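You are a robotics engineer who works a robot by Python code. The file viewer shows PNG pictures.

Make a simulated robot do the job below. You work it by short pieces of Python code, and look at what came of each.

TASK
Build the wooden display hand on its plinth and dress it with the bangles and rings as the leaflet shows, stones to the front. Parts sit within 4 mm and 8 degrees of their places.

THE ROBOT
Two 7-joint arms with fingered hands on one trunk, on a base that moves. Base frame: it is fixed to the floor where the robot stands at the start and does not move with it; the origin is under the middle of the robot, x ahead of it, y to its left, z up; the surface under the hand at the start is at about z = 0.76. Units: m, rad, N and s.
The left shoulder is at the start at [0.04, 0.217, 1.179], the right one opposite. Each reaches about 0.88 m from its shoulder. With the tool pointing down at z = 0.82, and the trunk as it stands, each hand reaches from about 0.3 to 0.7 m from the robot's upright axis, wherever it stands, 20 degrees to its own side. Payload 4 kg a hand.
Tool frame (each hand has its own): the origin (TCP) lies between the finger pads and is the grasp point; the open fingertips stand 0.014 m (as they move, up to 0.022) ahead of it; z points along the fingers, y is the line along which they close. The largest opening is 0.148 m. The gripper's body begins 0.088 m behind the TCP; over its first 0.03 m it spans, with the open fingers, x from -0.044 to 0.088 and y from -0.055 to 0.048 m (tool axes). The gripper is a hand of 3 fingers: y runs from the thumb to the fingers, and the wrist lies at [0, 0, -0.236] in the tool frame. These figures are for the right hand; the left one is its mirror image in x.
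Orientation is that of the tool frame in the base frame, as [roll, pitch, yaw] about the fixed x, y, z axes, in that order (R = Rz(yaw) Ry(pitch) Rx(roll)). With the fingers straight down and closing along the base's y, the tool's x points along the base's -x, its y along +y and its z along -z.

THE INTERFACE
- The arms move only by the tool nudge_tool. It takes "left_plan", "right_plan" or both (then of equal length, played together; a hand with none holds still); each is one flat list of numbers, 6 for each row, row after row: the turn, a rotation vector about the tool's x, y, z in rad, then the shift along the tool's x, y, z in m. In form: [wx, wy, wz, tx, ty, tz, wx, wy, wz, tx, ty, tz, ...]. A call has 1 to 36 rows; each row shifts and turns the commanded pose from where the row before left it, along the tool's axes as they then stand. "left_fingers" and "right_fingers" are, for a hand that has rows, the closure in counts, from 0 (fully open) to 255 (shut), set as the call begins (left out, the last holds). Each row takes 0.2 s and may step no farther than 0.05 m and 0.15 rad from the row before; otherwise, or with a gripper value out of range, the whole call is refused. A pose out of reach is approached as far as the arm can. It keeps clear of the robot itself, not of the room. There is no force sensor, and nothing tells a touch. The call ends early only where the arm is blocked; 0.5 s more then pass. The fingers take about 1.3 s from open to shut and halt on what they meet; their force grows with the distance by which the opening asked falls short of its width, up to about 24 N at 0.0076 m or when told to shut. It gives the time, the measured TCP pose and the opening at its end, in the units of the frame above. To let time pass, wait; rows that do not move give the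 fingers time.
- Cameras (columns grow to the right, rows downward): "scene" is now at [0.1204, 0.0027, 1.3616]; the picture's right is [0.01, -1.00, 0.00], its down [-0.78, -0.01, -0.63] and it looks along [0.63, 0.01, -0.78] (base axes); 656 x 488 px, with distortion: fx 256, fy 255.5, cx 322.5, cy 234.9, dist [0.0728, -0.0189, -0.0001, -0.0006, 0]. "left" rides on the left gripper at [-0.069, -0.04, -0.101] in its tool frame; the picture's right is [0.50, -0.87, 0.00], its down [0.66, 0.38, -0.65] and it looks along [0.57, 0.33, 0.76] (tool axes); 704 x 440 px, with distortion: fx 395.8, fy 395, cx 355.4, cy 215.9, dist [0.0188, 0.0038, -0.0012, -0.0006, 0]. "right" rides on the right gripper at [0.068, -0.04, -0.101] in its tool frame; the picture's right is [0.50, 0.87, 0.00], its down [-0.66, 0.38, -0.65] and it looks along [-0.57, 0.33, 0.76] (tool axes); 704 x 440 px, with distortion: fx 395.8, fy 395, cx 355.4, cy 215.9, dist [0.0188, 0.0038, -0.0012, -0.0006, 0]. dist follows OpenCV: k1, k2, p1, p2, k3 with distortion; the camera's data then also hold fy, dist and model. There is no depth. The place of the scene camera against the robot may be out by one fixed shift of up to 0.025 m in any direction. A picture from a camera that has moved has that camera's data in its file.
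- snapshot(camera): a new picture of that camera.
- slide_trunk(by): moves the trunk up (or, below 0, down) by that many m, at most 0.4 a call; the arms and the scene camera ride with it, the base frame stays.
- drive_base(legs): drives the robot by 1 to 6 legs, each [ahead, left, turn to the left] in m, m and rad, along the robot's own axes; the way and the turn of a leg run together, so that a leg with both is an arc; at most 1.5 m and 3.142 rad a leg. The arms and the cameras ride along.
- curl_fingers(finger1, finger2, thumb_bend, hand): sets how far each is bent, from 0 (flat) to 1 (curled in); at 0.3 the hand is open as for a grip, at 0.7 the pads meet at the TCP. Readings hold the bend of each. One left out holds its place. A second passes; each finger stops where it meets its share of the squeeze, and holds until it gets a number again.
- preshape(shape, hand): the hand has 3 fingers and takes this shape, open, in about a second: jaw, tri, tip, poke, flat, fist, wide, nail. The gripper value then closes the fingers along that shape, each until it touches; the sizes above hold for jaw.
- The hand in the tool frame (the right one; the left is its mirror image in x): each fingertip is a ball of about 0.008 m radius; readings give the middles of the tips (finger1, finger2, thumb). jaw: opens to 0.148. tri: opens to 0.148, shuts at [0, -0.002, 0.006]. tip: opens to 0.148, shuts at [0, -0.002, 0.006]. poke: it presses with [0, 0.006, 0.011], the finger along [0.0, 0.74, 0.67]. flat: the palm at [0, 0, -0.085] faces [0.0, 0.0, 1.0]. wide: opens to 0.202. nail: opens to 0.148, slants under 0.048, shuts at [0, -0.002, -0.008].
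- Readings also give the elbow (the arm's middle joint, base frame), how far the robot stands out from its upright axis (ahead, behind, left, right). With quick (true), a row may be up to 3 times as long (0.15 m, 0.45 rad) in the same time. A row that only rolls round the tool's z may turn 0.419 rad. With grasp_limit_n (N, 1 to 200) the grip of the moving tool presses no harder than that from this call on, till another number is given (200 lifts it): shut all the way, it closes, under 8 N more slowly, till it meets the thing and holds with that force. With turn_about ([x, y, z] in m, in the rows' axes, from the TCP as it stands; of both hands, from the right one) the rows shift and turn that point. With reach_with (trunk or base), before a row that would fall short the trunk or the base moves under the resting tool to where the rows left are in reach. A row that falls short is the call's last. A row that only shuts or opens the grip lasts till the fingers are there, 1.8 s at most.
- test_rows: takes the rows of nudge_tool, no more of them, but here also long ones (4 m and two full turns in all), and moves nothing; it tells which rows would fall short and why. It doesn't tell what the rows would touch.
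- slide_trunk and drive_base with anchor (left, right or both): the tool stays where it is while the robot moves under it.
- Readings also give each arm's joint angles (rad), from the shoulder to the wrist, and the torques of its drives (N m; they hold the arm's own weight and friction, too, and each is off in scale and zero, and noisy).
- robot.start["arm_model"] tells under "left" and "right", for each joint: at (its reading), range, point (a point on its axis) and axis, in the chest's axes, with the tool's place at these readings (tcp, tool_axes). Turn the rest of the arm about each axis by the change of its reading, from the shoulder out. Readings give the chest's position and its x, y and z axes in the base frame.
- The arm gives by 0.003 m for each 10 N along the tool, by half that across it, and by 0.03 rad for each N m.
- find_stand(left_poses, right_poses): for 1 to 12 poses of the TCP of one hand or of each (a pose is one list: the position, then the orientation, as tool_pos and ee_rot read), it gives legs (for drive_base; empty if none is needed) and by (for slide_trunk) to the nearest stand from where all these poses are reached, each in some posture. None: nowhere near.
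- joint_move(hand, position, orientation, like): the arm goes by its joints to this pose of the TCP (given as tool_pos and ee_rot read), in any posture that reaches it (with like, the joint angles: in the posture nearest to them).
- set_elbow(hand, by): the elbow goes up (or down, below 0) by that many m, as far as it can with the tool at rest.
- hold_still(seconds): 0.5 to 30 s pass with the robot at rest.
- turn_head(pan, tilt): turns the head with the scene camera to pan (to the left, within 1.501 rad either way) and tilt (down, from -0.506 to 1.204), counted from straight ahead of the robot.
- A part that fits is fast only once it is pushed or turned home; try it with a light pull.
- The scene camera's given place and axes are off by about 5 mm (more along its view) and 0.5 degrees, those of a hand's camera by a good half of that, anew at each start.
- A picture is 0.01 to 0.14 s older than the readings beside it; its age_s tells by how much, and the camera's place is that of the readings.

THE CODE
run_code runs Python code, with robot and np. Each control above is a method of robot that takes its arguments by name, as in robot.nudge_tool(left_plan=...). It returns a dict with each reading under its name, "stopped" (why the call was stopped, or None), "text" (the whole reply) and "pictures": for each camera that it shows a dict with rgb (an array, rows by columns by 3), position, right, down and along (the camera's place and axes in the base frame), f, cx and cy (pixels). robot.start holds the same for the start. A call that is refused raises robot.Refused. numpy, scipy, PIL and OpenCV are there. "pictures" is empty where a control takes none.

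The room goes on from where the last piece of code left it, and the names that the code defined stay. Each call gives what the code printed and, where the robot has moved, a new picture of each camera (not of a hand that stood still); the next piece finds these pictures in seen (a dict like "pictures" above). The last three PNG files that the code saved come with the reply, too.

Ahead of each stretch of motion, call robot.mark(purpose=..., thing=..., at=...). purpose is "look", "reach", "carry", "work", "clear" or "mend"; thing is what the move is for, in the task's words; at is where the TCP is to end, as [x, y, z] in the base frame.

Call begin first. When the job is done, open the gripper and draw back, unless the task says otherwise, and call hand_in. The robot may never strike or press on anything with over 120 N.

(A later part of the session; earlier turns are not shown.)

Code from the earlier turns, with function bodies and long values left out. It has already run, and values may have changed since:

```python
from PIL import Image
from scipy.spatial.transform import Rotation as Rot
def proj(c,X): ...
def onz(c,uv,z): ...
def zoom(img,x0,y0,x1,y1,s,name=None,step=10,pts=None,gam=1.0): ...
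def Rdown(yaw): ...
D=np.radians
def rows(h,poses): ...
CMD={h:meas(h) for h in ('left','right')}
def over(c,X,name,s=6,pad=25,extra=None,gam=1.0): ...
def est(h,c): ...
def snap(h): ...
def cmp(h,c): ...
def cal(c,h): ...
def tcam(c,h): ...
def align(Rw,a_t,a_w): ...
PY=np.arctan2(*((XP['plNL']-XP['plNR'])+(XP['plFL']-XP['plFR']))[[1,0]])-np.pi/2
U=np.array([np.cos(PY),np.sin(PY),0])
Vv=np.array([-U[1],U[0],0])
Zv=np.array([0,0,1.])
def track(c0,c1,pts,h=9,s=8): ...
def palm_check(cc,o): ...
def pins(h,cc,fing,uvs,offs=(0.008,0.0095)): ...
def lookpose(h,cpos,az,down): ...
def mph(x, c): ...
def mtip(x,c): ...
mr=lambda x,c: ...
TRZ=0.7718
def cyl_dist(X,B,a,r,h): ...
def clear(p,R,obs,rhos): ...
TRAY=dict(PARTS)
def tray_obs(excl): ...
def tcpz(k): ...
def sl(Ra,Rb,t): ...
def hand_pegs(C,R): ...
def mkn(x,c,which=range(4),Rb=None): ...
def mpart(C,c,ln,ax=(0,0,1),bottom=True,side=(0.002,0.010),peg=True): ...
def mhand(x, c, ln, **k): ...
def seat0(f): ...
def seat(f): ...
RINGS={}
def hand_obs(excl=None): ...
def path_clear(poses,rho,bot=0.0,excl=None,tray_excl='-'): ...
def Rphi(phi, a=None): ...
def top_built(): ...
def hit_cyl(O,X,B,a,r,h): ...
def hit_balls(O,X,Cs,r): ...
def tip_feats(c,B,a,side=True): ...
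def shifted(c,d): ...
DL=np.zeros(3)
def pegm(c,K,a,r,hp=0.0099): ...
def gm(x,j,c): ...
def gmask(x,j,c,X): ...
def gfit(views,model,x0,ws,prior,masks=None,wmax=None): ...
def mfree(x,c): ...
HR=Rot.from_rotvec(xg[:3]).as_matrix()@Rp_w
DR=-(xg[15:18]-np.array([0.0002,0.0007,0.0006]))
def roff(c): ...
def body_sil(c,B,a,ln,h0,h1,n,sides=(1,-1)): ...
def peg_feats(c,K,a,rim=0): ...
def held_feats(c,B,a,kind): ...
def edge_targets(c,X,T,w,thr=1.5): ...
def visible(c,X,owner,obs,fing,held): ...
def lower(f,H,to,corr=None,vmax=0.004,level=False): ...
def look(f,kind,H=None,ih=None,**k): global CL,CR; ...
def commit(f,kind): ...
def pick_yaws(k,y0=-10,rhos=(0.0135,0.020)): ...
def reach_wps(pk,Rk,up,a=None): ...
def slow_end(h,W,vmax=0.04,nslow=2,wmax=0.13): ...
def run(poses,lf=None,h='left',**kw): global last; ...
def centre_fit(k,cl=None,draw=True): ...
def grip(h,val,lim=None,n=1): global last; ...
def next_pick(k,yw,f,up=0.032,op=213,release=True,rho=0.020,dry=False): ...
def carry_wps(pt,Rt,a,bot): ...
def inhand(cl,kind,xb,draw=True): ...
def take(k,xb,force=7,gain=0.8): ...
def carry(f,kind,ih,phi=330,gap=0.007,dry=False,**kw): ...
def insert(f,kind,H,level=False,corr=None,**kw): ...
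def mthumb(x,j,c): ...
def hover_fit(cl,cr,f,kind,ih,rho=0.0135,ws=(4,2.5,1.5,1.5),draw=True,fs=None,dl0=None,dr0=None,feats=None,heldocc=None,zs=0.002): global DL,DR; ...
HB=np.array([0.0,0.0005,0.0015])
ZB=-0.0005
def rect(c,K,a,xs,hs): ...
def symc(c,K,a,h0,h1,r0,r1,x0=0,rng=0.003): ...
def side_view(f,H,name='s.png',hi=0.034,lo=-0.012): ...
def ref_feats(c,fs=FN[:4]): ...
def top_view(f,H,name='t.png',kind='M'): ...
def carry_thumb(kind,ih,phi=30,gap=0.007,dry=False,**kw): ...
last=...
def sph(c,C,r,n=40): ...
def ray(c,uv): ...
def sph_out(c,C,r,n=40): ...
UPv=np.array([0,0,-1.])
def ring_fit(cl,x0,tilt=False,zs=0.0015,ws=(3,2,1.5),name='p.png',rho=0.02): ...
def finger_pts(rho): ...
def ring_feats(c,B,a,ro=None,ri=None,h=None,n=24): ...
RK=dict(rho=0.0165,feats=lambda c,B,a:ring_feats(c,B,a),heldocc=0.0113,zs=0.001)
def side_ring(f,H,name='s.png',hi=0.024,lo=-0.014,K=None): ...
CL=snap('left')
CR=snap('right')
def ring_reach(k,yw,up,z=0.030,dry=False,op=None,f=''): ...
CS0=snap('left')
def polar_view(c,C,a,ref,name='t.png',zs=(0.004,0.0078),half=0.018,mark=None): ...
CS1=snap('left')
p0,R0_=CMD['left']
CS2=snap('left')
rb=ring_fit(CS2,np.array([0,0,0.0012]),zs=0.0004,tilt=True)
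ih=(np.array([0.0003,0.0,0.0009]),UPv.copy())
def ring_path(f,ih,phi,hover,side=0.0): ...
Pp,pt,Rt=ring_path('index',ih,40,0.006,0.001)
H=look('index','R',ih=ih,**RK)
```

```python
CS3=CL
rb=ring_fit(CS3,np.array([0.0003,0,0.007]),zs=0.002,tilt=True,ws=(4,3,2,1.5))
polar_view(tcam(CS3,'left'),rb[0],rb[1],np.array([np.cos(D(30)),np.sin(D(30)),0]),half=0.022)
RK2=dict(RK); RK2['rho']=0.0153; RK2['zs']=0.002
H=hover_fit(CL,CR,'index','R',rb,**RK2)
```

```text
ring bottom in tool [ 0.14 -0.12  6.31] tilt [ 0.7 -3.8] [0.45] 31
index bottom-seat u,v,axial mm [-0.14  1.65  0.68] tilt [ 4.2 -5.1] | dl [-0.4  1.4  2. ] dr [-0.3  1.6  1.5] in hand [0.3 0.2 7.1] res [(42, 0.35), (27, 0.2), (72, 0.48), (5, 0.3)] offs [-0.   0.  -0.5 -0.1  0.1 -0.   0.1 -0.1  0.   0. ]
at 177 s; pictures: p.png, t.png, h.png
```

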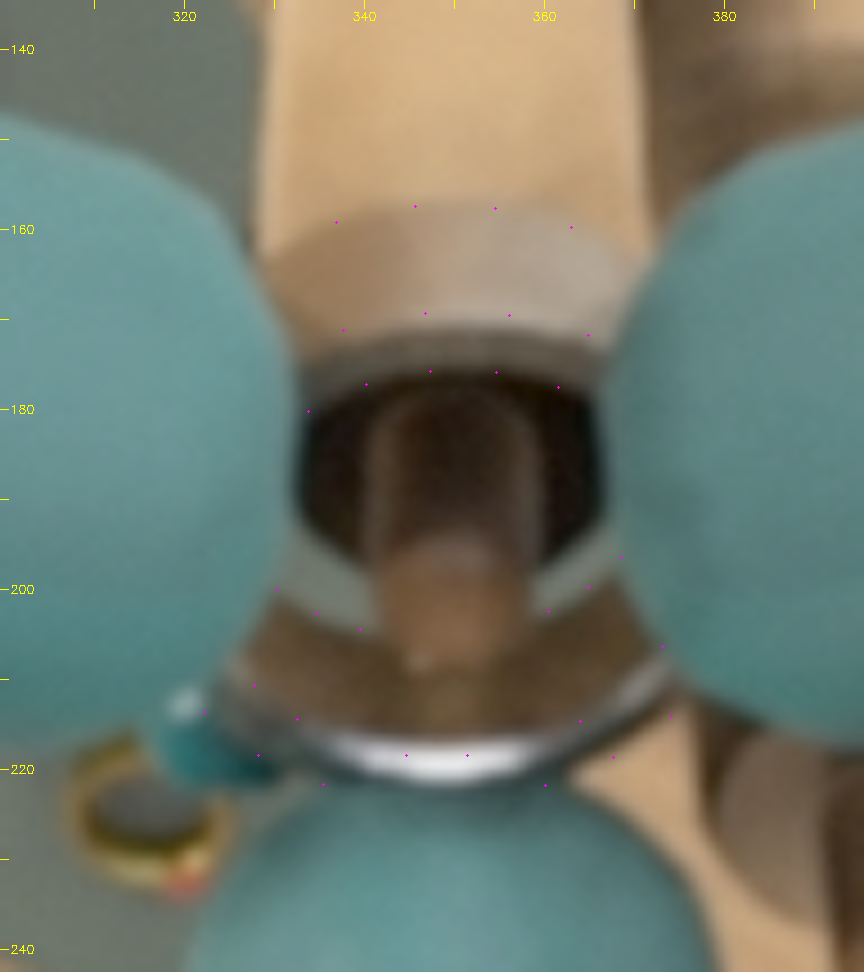

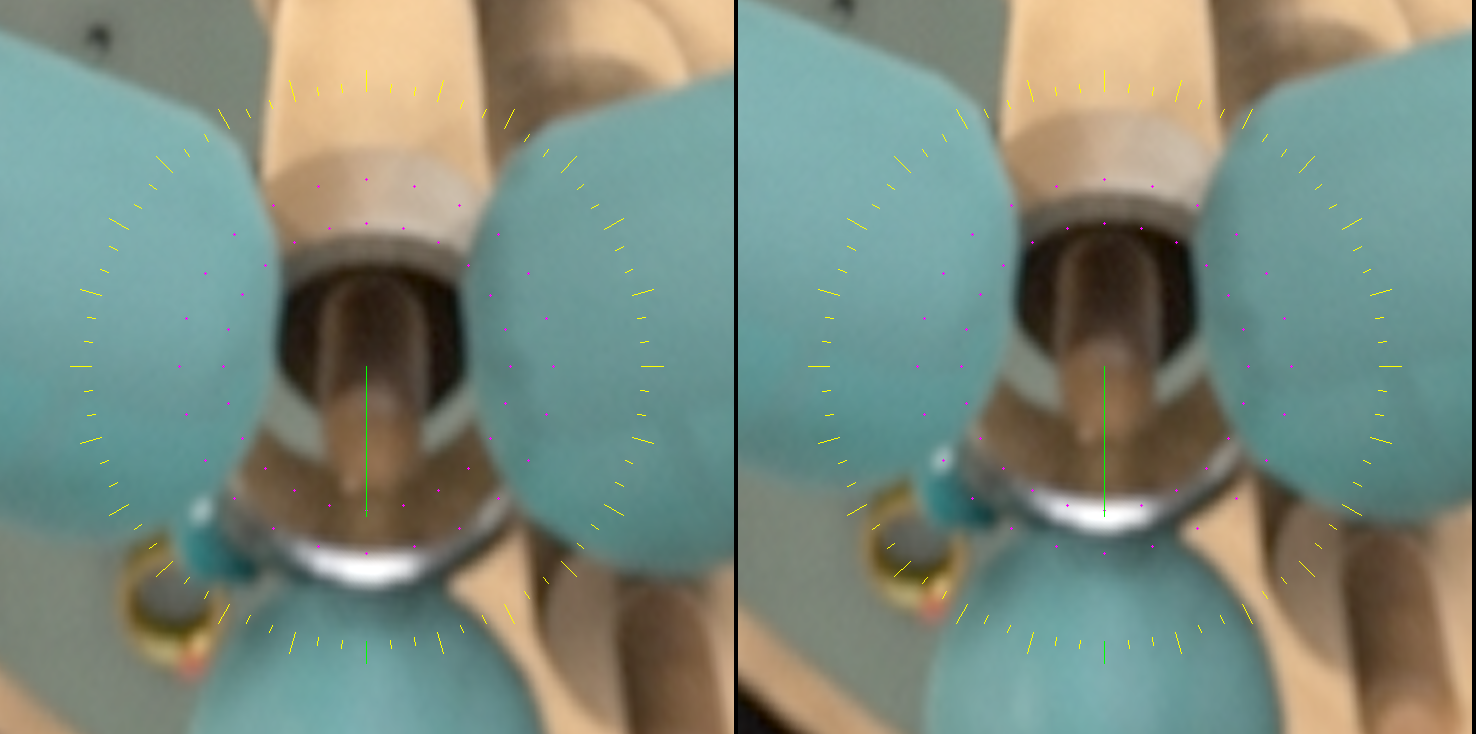

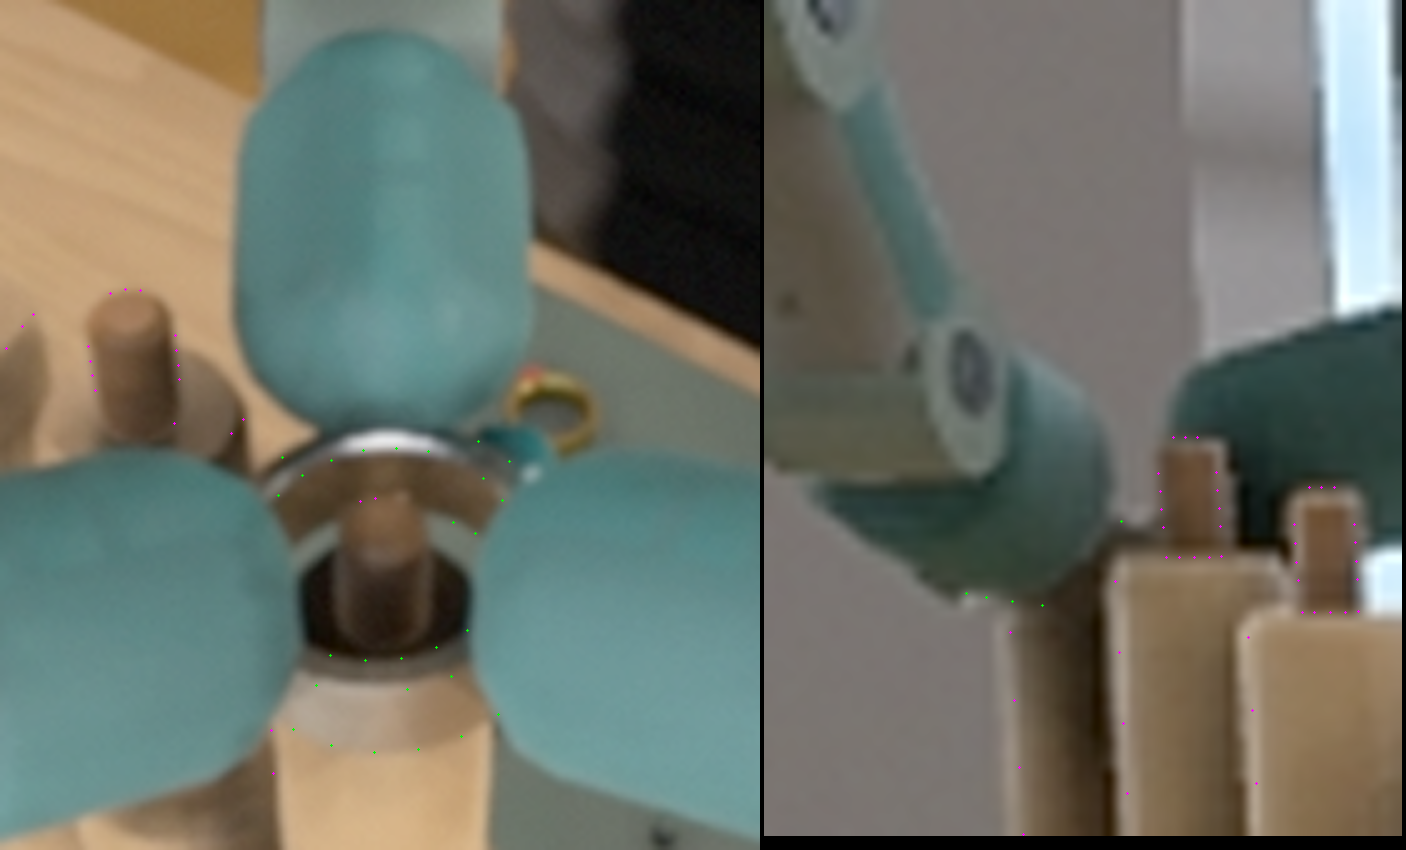

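```python
lower('index',H,-0.0062,corr=(0.0,0.9)); print(last['left_width'],last['left_fingertips'])
CL=snap('left');CR=snap('right'); CS4=CL
rb=ring_fit(CL,H['ih'][0],zs=0.002,tilt=True,ws=(4,3,2,1.5))
polar_view(tcam(CL,'left'),rb[0],UPv,np.array([np.cos(D(30)),np.sin(D(30)),0]),half=0.022)
side_ring('index',H)
```

```text
0.0155 [[-0.0131, 0.0072, -0.0089], [0.0143, 0.0076, -0.0079], [0.0, -0.0157, -0.0081]]
ring bottom in tool [0.22 0.25 6.29] tilt [-0.6 -3.8] [0.77] 34
side right dir [ 0.9  -0.44] fit -0.86
at 178 s; pictures: scene, left, p.png, t.png, s.png
```

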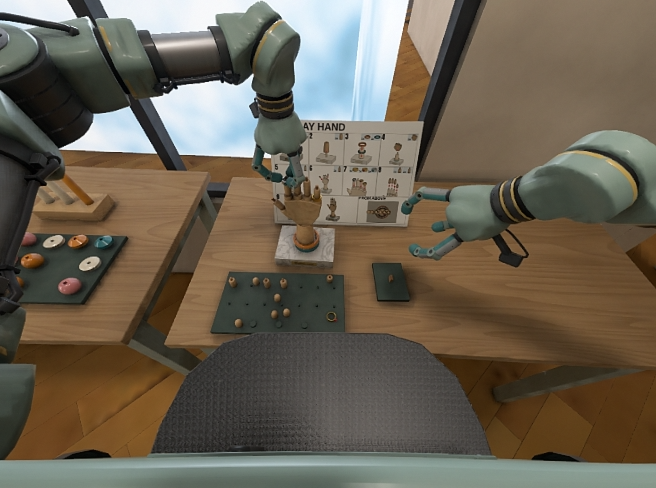

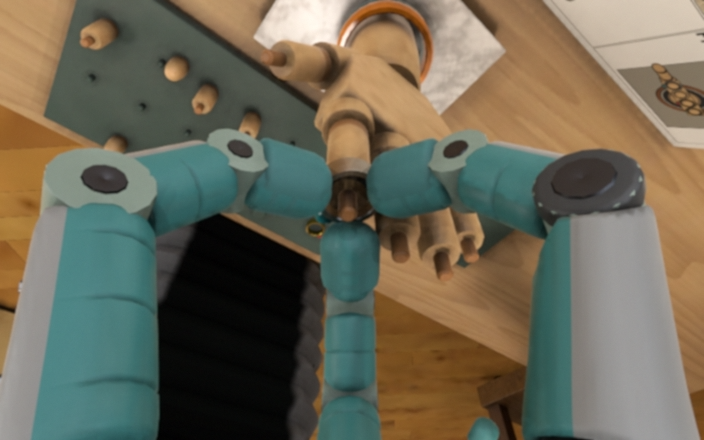

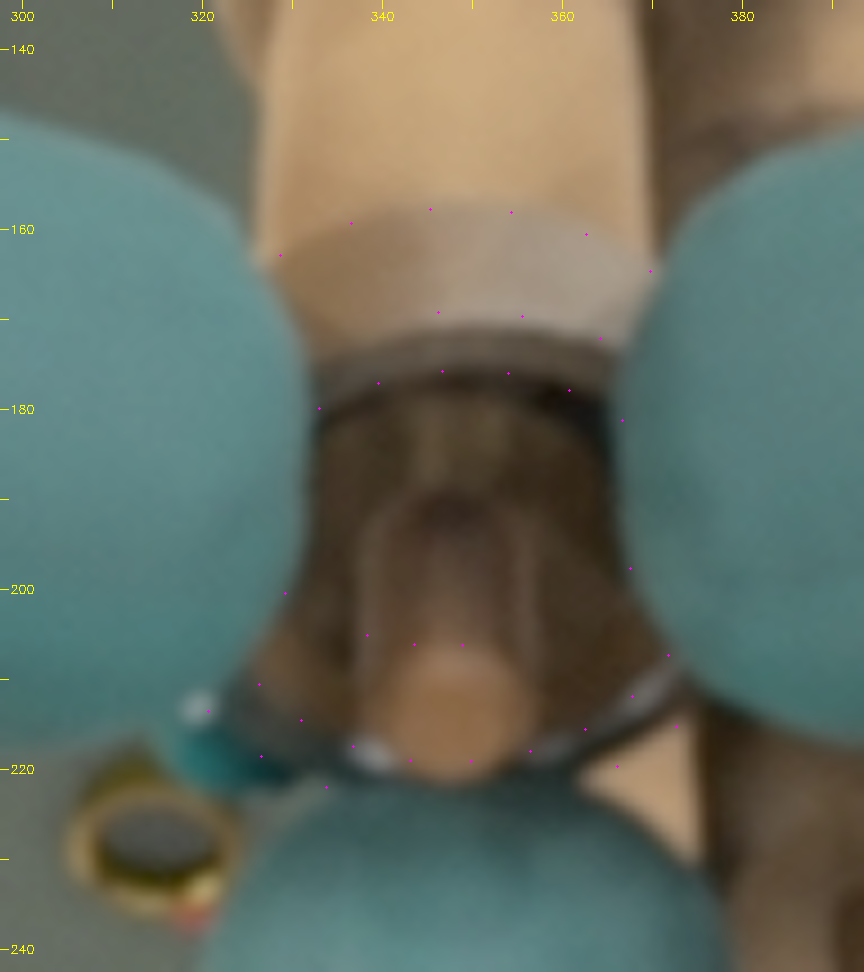

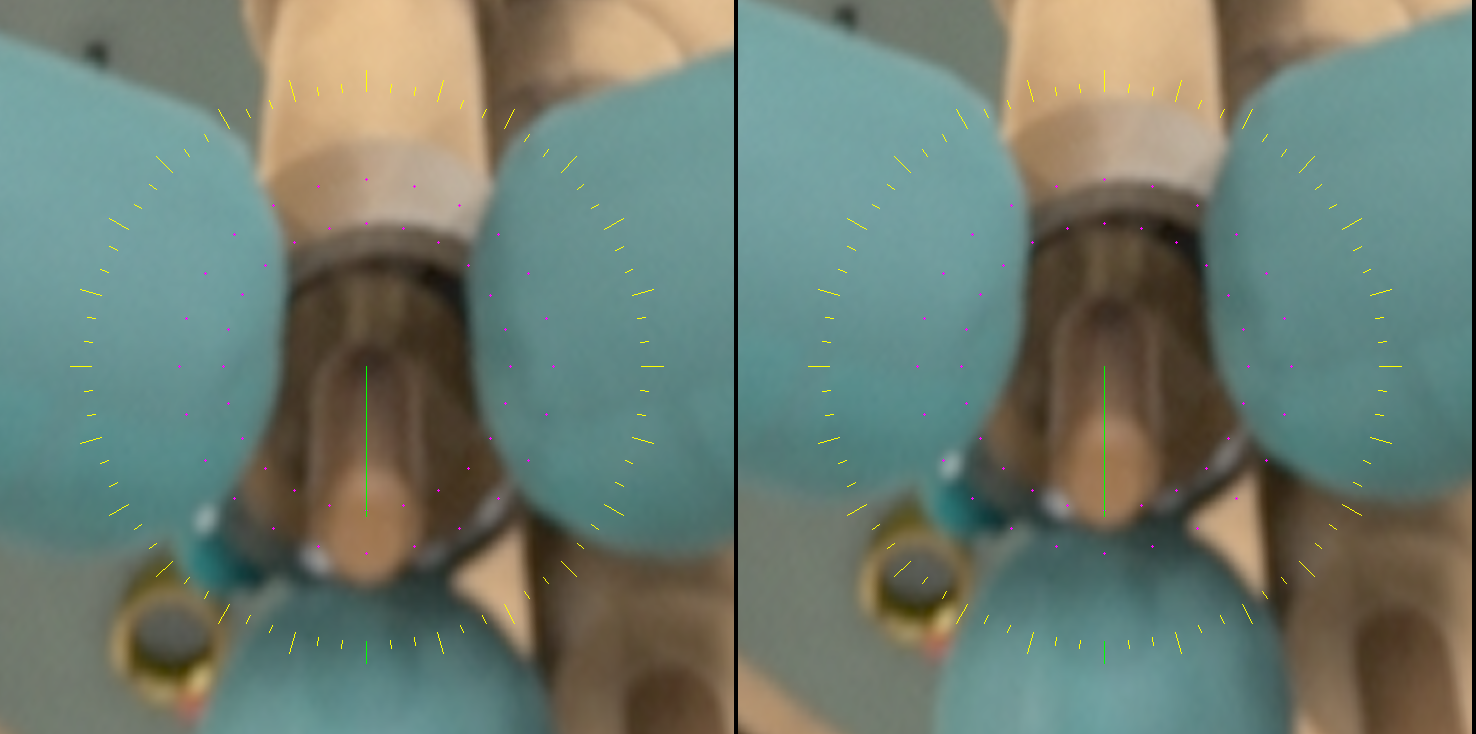

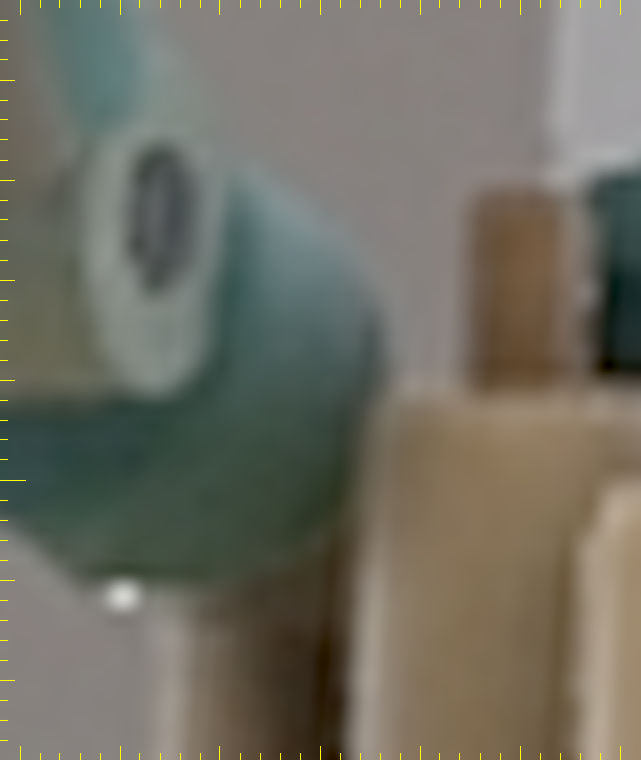

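```python
p0,R0_=CMD['left']; a=seat('index')[1]
run([(p0-a*0.001,Rot.from_rotvec(a*D(2.5)).as_matrix()@R0_)])
robot.mark(purpose='clear',thing='silver ring on the index finger',at=(p0+[0,0,0.04]).tolist())
grip('left',203); CL=snap('left'); CR=snap('right'); cs=robot.snapshot(camera='scene')['pictures']['scene']
side_ring('index',H,hi=0.024,lo=-0.01,K=seat0('index')[0]); zoom(CL['rgb'],290,80,410,230,6,'a.png',gam=0.7); zoom(cs['rgb'],265,170,335,225,12,'b.png',gam=0.7)
```

```text
w 0.0291 [[-0.02, 0.0108, -0.0079], [0.0194, 0.0105, -0.0079], [0.0003, -0.0234, -0.0084]] t 180.1
side right dir [ 0.9  -0.44] fit -0.86
at 180 s; pictures: scene, left, s.png, a.png, b.png
```

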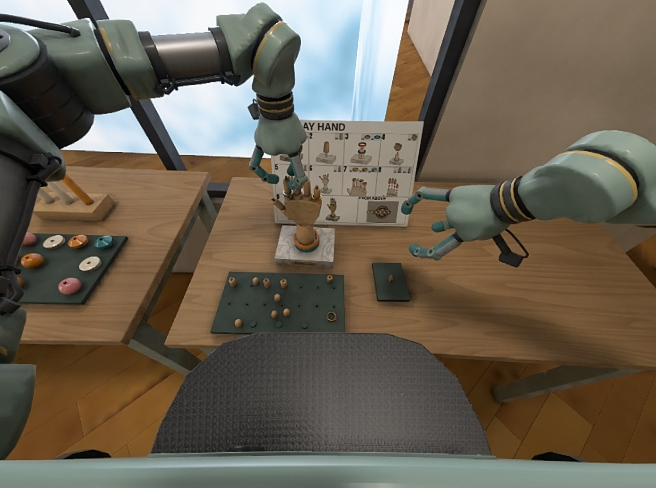

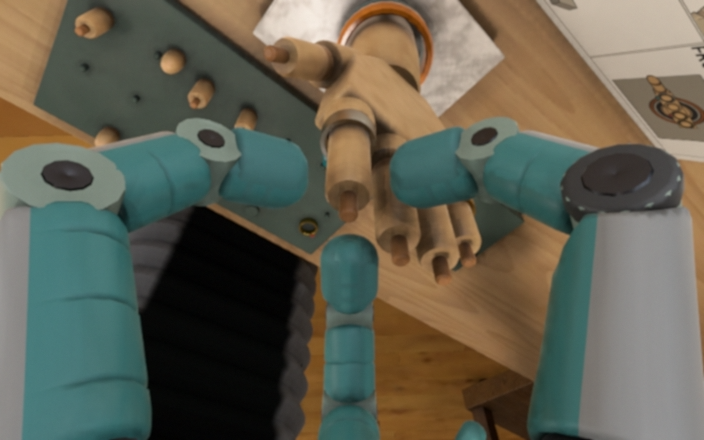

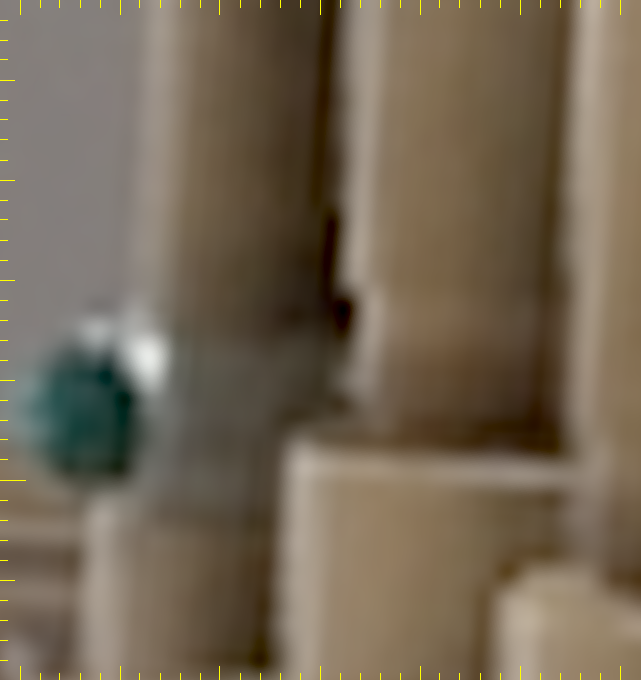

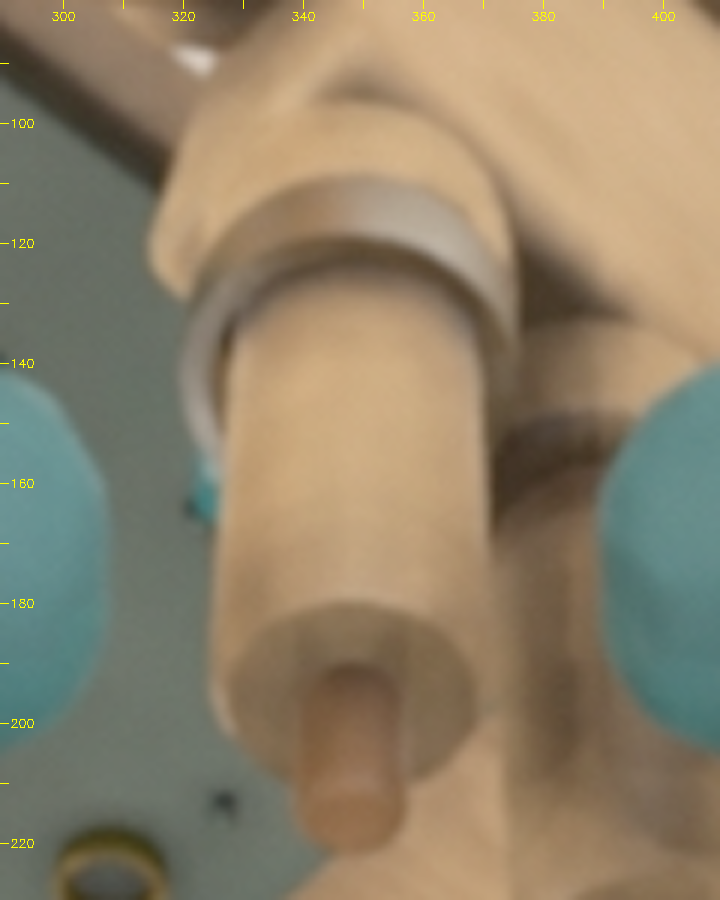

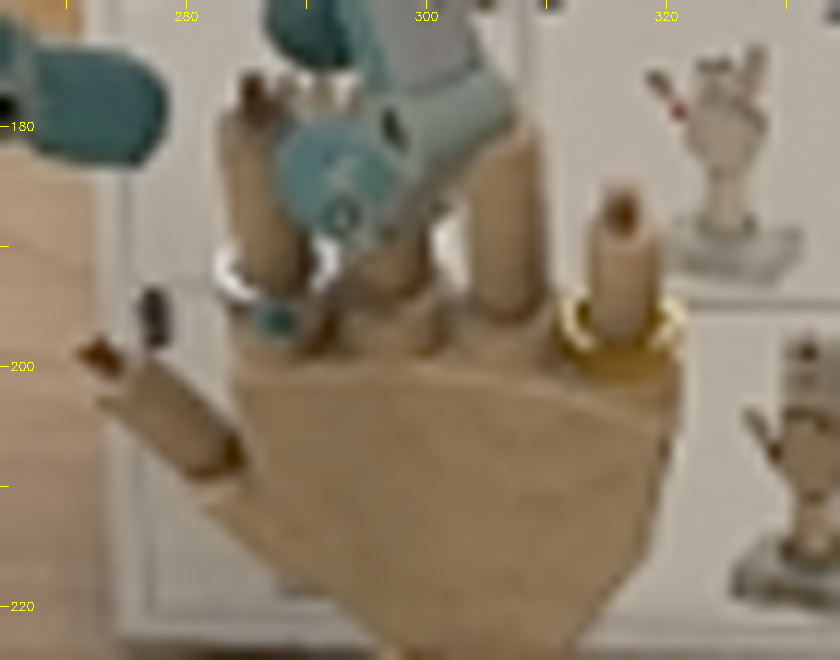

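```python
RINGS['index']=True; CS5,CS5r,CS5s=CL,CR,cs
def ring_on(cl,f,dl0=None,name='p.png'):
    """fit the camera's shift on the hand, then the ring on finger f"""
    c0=cal(cl,'left'); c0['cam']='left'; K,a=seat0(f); p,R=est('left',cl)
    FT=np.array(last['left_fingertips']); fing=np.array([T+np.r_[T[:2]/np.linalg.norm(T[:2])*s,0.0015-0.25*(s-0.0035)] for T in FT for s in (0.0035,0.009,0.016,0.024)])@R.T+p
    obs=[o for o in hand_obs() if o[0]!=f+' ring' and o[0]!=f+' kn']
    d0=np.array(DL if dl0 is None else dl0); c=shifted(c0,d0)
    mm=lambda x,j,c: ring_feats(c,K+x,a,n=47)
    x,e,tg=gfit([c],mm,[0,0,0],(4,2.5,1.5,1.5),lambda y:np.r_[y[2]/0.0005,y[:2]/0.005],masks=lambda x,j,c,X:visible(c,X,'held',obs,fing+d0,None)&(np.arange(len(X))<len(X)-9))
    print('ring rel seat',np.round(np.array([x@U,x@Vv,x[2]])*1e3,2),e,tg[0][2].sum())
    over(c,mm(x,0,c)[0][tg[0][2]],name,s=10,pad=18,gam=0.7); return c,K+x,a
c,C,a=ring_on(CS5,'index'); polar_view(c,C,a,-U,half=0.02)
```

```text
ring rel seat [-0.6   0.38 -0.09] [0.44] 38
at 180 s; pictures: p.png, t.png
```

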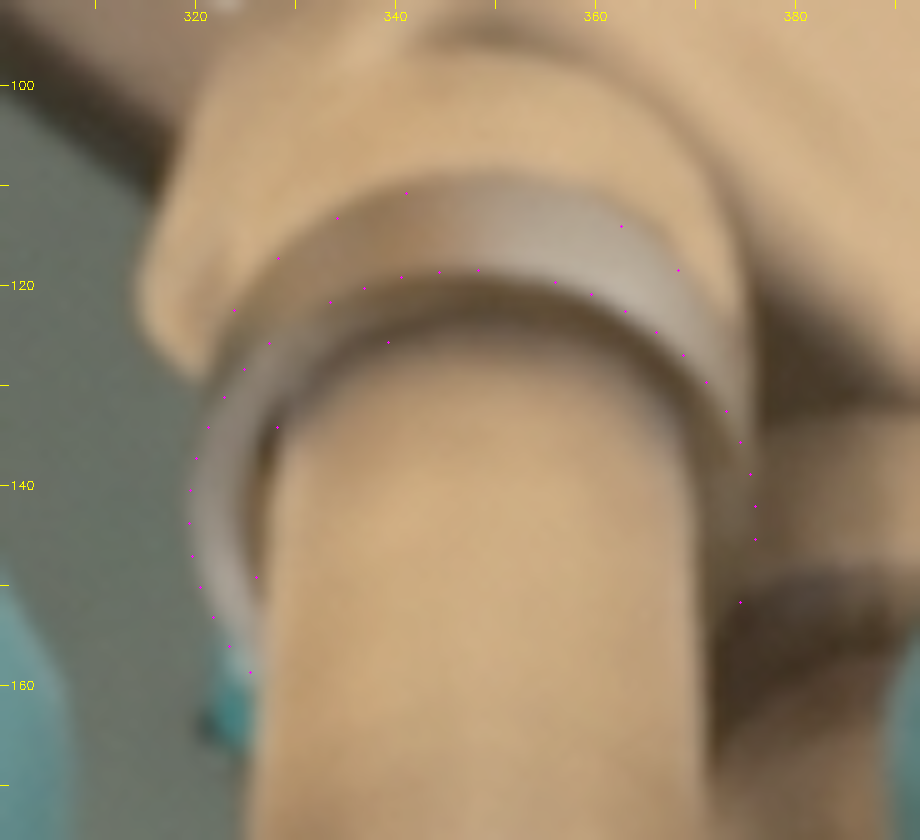

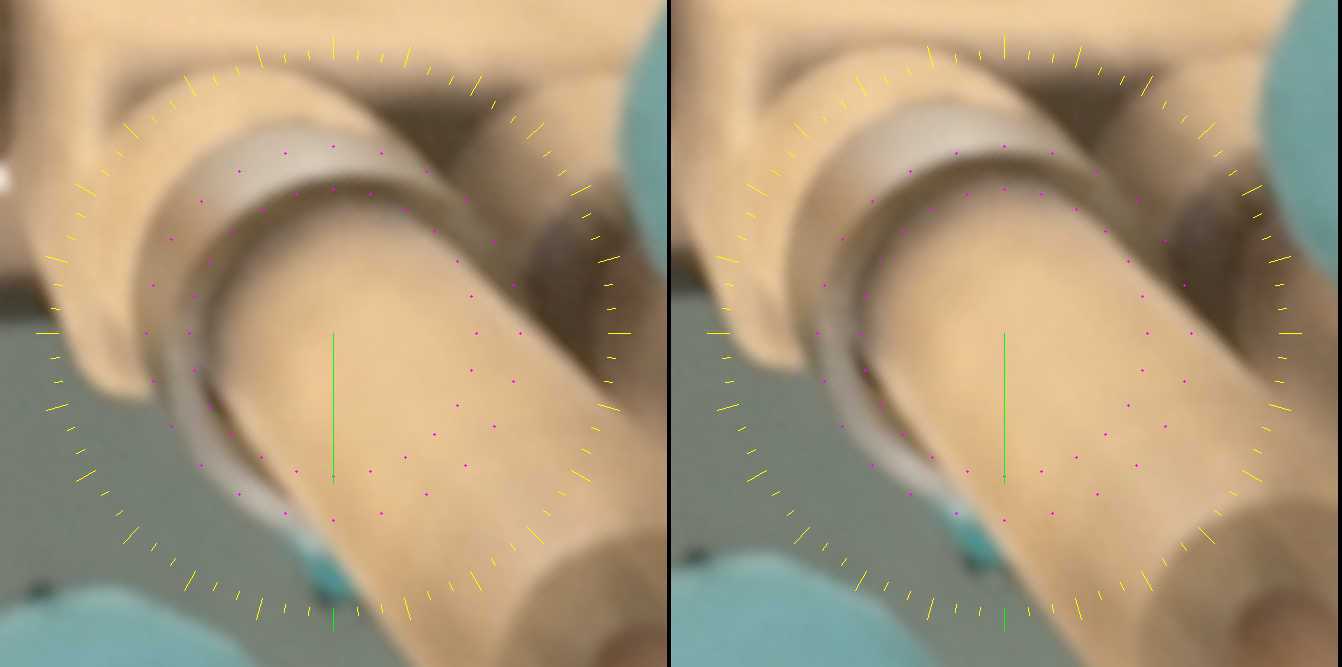

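```python
SR,Sr,Sz=0.0126,0.0034,0.0041
def stone_at(C,a,phi):
    e=np.cos(D(phi))*U+np.sin(D(phi))*Vv; e=e-a*(e@a); e/=np.linalg.norm(e); return C+a*Sz+e*SR
def stone_over(c,C,a,phis,hw=14,s=22,gam=0.7):
    ctr=proj(c,stone_at(C,a,phis[len(phis)//2])); cols=[(255,0,0),(255,255,0),(255,0,255)]
    return zoom(c['rgb'],ctr[0]-hw,ctr[1]-hw,ctr[0]+hw,ctr[1]+hw,s,None,pts=[(proj(c,sph_out(c,stone_at(C,a,f_),Sr,36)),col) for f_,col in zip(phis,cols)],gam=gam,step=1000)
ims=[stone_over(c,C,a,(180,185,190))]
for cc,z0 in ((CS0,0.0314),(CS1,0.0058)):
    p,R=est('left',cc); last_ft=last['left_fingertips']; rb_=ring_fit(cc,np.array([0,0.0005,z0]),zs=0.0003,ws=(4,2.5,1.5,1.5),name=None)
    ims.append(stone_over(cal(cc,'left'),p+R@rb_[0],Zv,[x_+10.43 for x_ in (-90,-85,-80)]))
Image.fromarray(np.hstack(ims)).save('a.png')
# observer
Hh=hover_fit(CS5,CS5r,'index','R',(np.array([0,0,0.043]),UPv),draw=False,**dict(RK2,rho=0.023,zs=0.002))
c2=shifted(cal(CS5r,'right'),Hh['dr']); im=stone_over(c2,C-DL*0+0,a,(170,180,190),hw=18,s=20)[::-1,::-1]; Image.fromarray(np.ascontiguousarray(im)).save('b.png')
```

```text
ring bottom in tool [-0.08  0.9  31.3 ] tilt [-0. -0.] [0.41] 59
ring bottom in tool [-0.7  -0.45  5.25] tilt [-0. -0.] [0.49] 65
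index bottom-seat u,v,axial mm [ -1.46   1.88 -43.22] tilt [ 1.1 -2.8] | dl [-1.   1.4  2.6] dr [-0.8  1.5  1.5] in hand [-1.1  2.  41.8] res [(93, 0.4), (5, 0.55), (70, 0.33), (8, 0.21)] offs [-0.7 -0.1 -0.4 -0.2  0.3 -0.   0.7  0.1  0.   0. ]
at 180 s; pictures: a.png, b.png
```

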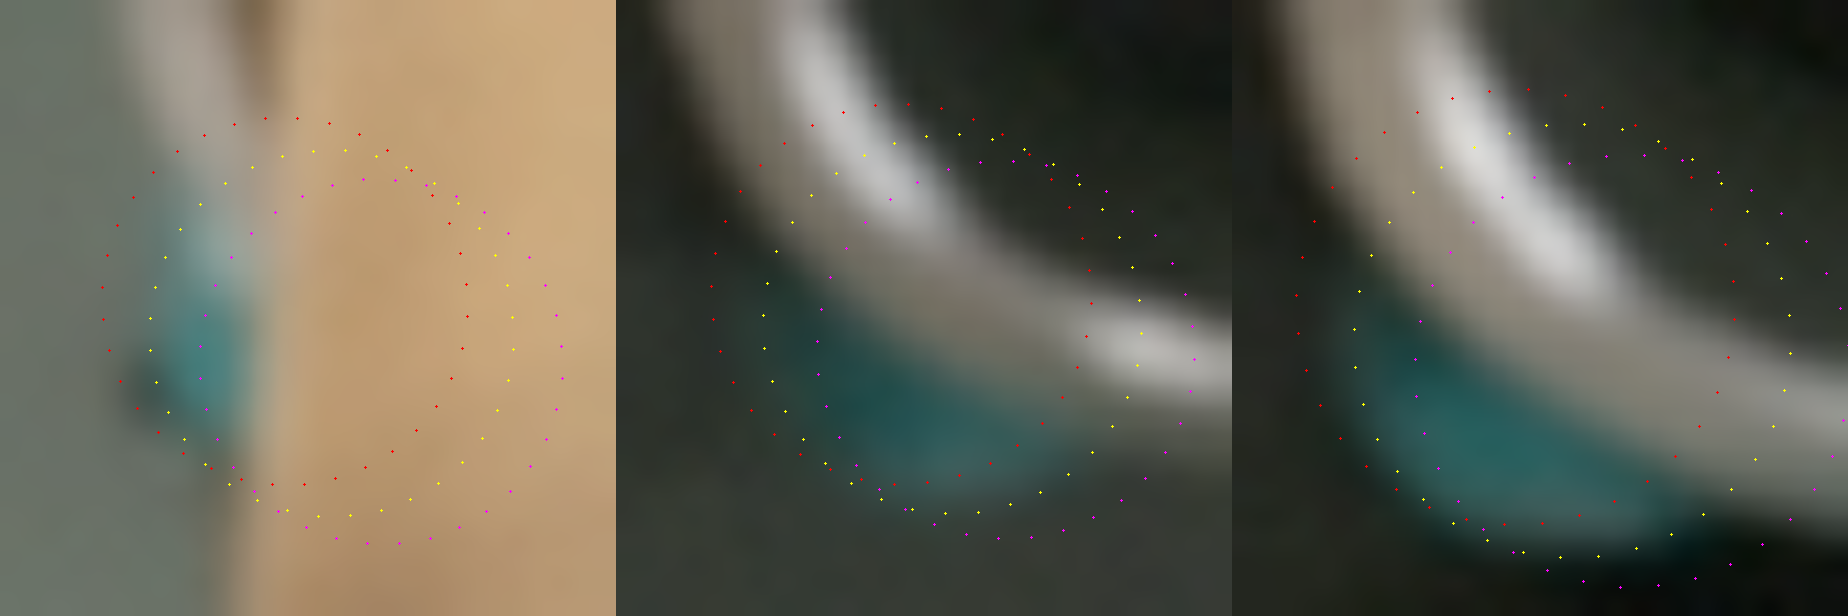

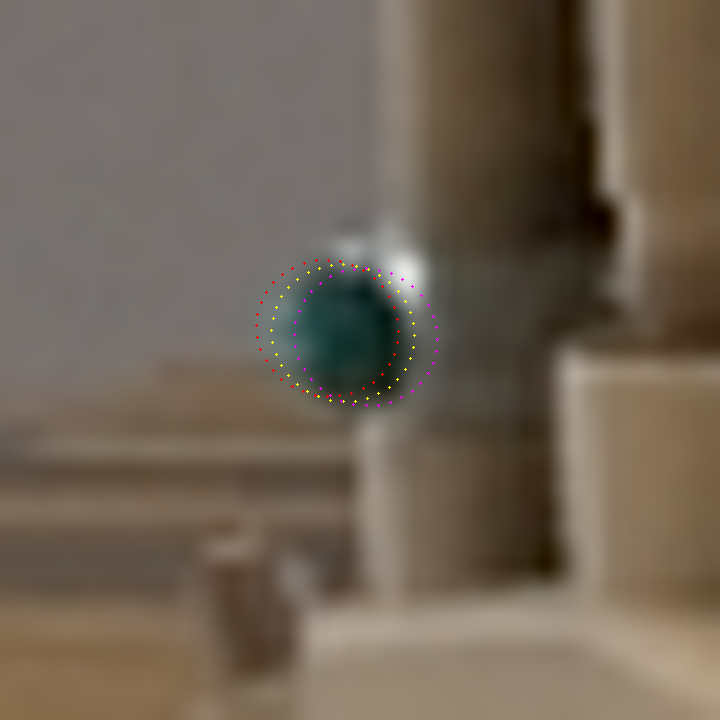

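```python
ims=[]
for cc,x0,tl in ((CS2,(0.0003,0,0.0011),0),(CS3,(0.0003,0.0,0.0066),1)):
    p,R=est('left',cc); print('yaw',np.degrees(np.arctan2(R[1,1],R[0,1]))-90)
    last_=last; last=dict(last,left_fingertips=[[-0.0138,0.0078,-0.0087],[0.015,0.0077,-0.0084],[0,-0.0158,-0.0083]])
    rb_=ring_fit(cc,np.array(x0),zs=0.0004,tilt=bool(tl),ws=(3,2,1.5,1.5),name=None); last=last_
    far=np.degrees(np.arctan2(R[1,1],R[0,1]))-90+150+10.43
    ims.append(stone_over(cal(cc,'left'),p+R@rb_[0],R@rb_[1],[far-x_ for x_ in (45,40,35)],hw=16,s=20))
Image.fromarray(np.hstack(ims)).save('a.png')
ring_reach('red',39,0.036,dry=True)
```

```text
yaw -198.17876664667415
ring bottom in tool [0.47 0.02 0.95] tilt [-0. -0.] [0.52] 47
yaw 59.604660375117305
ring bottom in tool [ 0.24 -0.01  6.63] tilt [ 1.  -4.7] [0.27] 29
[(2, 'middle'), (54, 'ring'), (1000, ''), (85, 'observer')] 13
every row is in reach
left fingertips at the last pose, as now bent (base frame): [[0.434, 0.11, 0.811], [0.403, 0.085, 0.811], [0.439, 0.071, 0.811]]
at 180 s; pictures: scene, a.png
```

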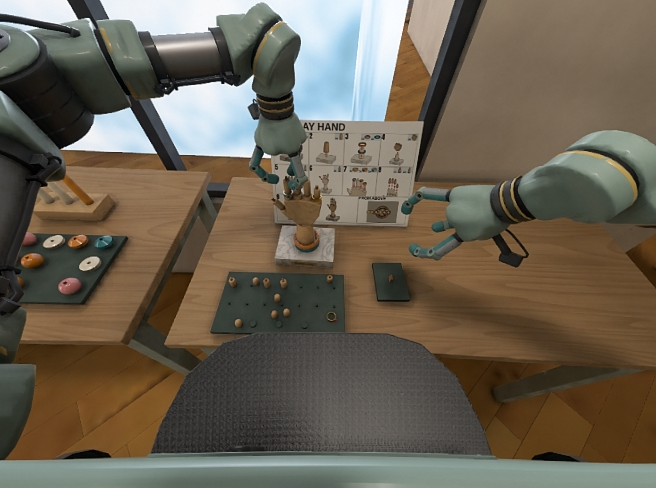

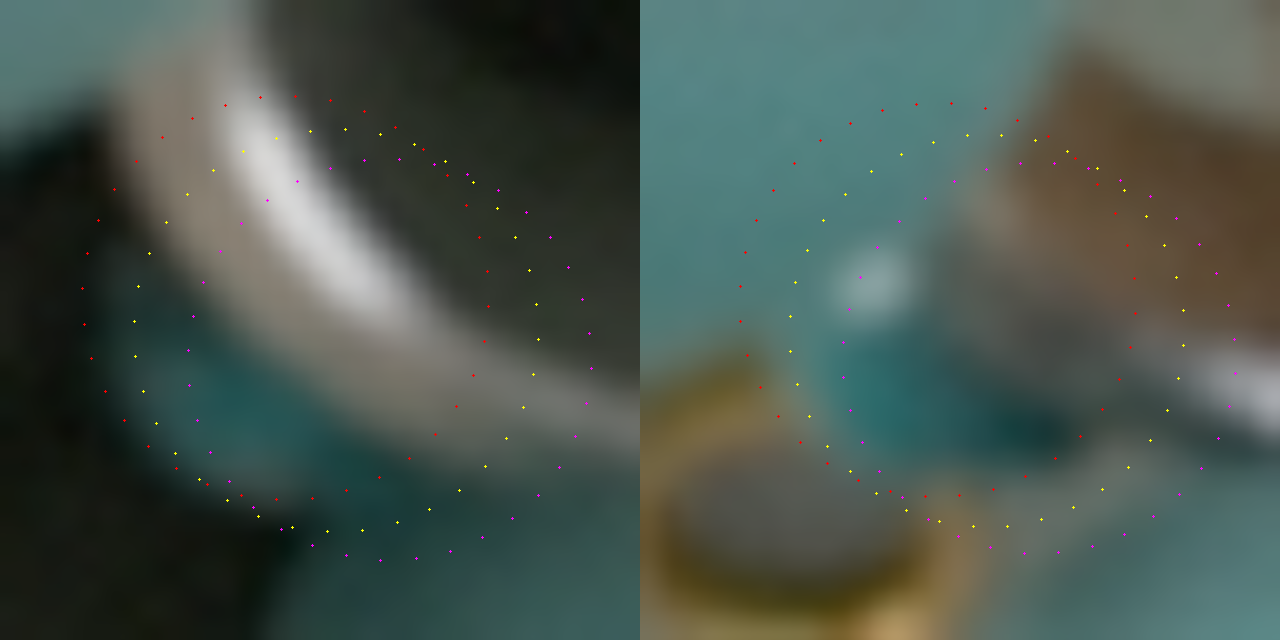

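```python
r=ring_reach('red',39,0.036,f='gold ring with the red stone for the ring finger')
CD0=snap('left'); cmp('left',CD0); CD0r=snap('right')
p,R=est('left',CD0); x0=R.T@(np.r_[TRAY['red'][:2],TRZ+ZB]-p); print(x0)
rb=ring_fit(CD0,x0,zs=0.0003,ws=(4,2.5,1.5,1.5))
im=stone_over(cal(CD0,'left'),p+R@rb[0],Zv,[x_+10.43 for x_ in (221,226,231)]); Image.fromarray(im).save('a.png')
c2=shifted(cal(CD0r,'right'),DR); K,a=seat0('index'); ctr=proj(c2,seat0('ring')[0]+[0,0,0.015])
im=zoom(CD0r['rgb'],ctr[0]-45,ctr[1]-40,ctr[0]+50,ctr[1]+50,10,None,gam=0.7,step=1000)[::-1,::-1]; Image.fromarray(np.ascontiguousarray(im)).save('b.png')
```

```text
[(2, 'middle'), (54, 'ring'), (1000, ''), (85, 'observer')] 13
left cam-tool [0.4241 0.0888 0.8009] vs cmd mm [ 1.3 -1.1 -0.9] deg [0.28 0.03 0.16]
[0.0008 0.0024 0.0296]
ring bottom in tool [ 1.3   1.   29.68] tilt [0. 0.] [0.38] 57
at 183 s; pictures: scene, left, p.png, a.png, b.png
```

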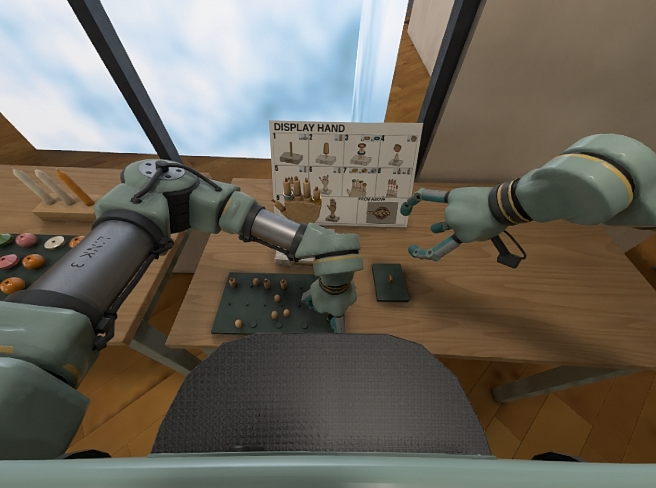

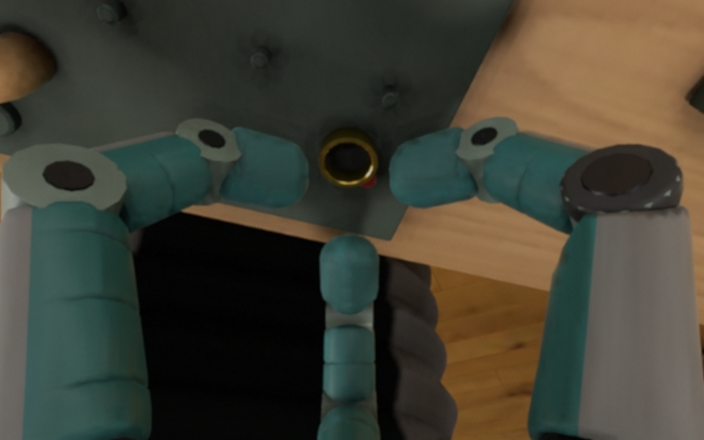

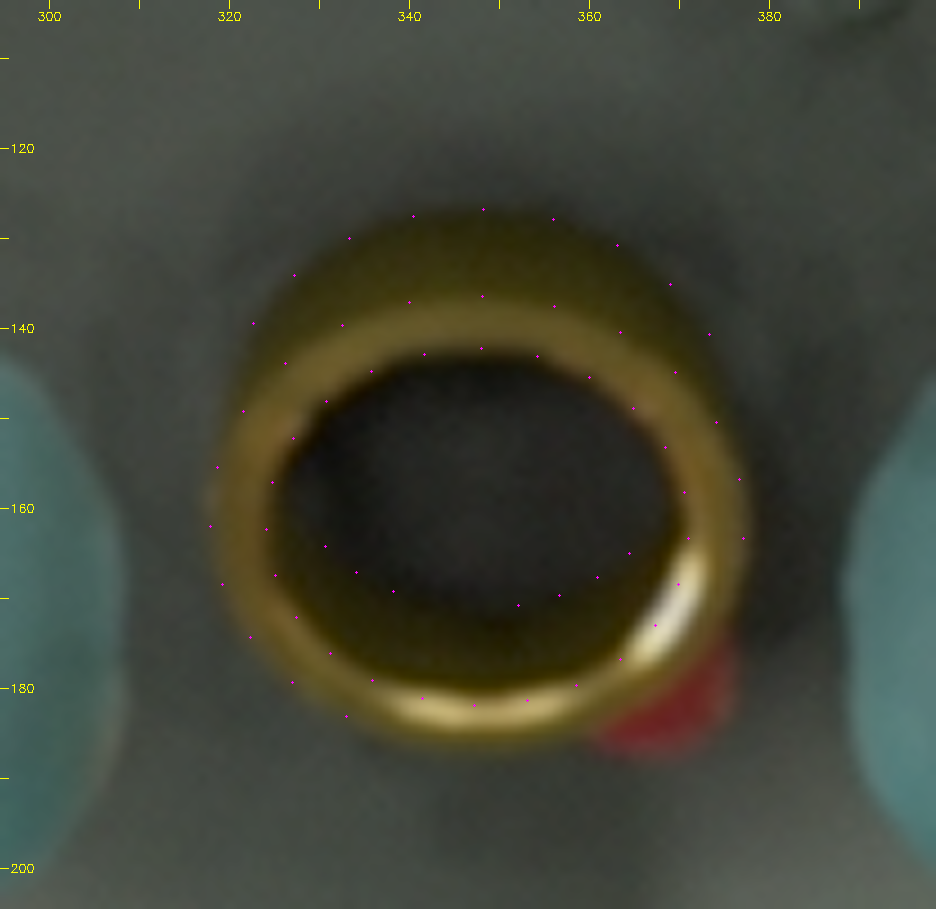

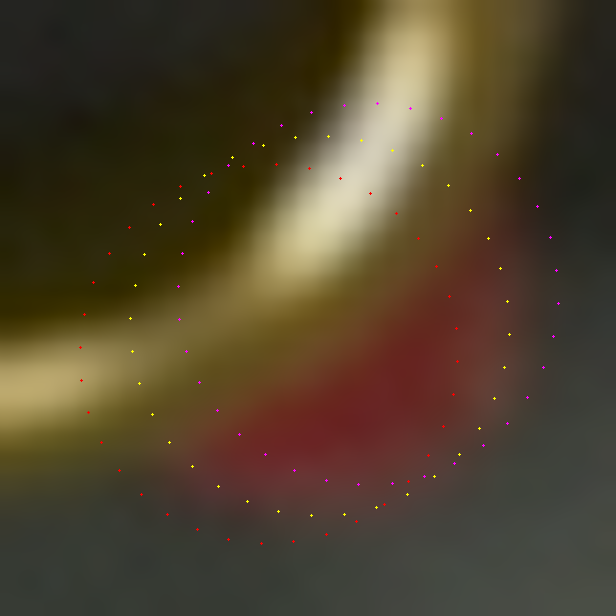

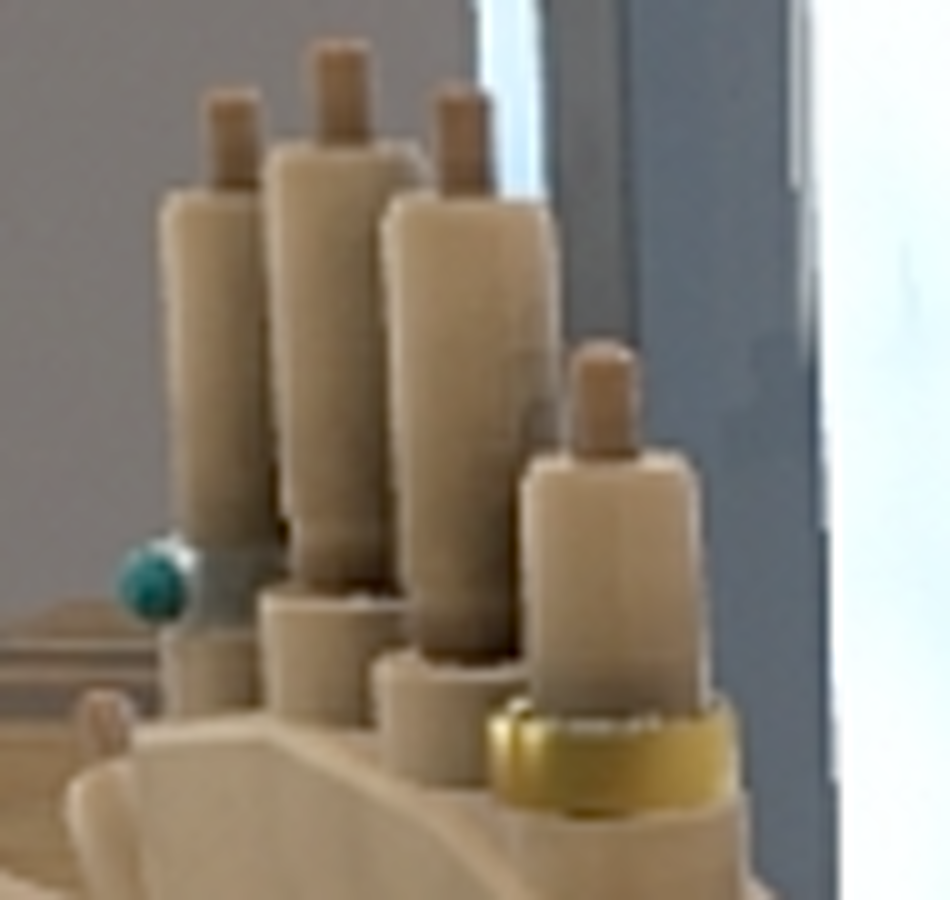

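```python
c=cal(CD0,'left'); Cw=p+R@rb[0]
for uv in ((390,97),(259,59)):
    q=onz(c,uv,TRZ+ZB+0.005)-Cw; print('peg r',round(np.linalg.norm(q[:2])*1e3,1),'az',round(np.degrees(np.arctan2(q[1],q[0])),1))
p0,R0_=CMD['left']; d=R0_@np.r_[rb[0][:2],0]; R1=Rdown(D(36.3))
Pp=[(np.r_[p0[:2]+d[:2],z],sl(R0_,R1,t)) for z,t in ((0.797,0.5),(0.788,1),(0.781,1),(0.7772,1))]
r=run(Pp); CD1=snap('left'); cmp('left',CD1); print(r['left_tool_pos'],r['left_fingertips'])
p,R=est('left',CD1); x0=np.array([0,0,p[2]-TRZ-ZB-0.0008]); rb=ring_fit(CD1,x0,zs=0.0004,ws=(4,2.5,1.5,1.5))
```

```text
peg r 28.4 az -21.6
peg r 45.8 az 45.8
left cam-tool [0.4228 0.0901 0.7765] vs cmd mm [ 1.6  0.3 -0.7] deg [ 0.34  0.06 -0.11]
[0.4234, 0.0881, 0.7787] [[-0.02, 0.0108, -0.0079], [0.0194, 0.0105, -0.0079], [0.0003, -0.0234, -0.0084]]
ring bottom in tool [-1.07 -0.25  4.67] tilt [0. 0.] [0.55] 56
at 184 s; pictures: scene, left, p.png
```

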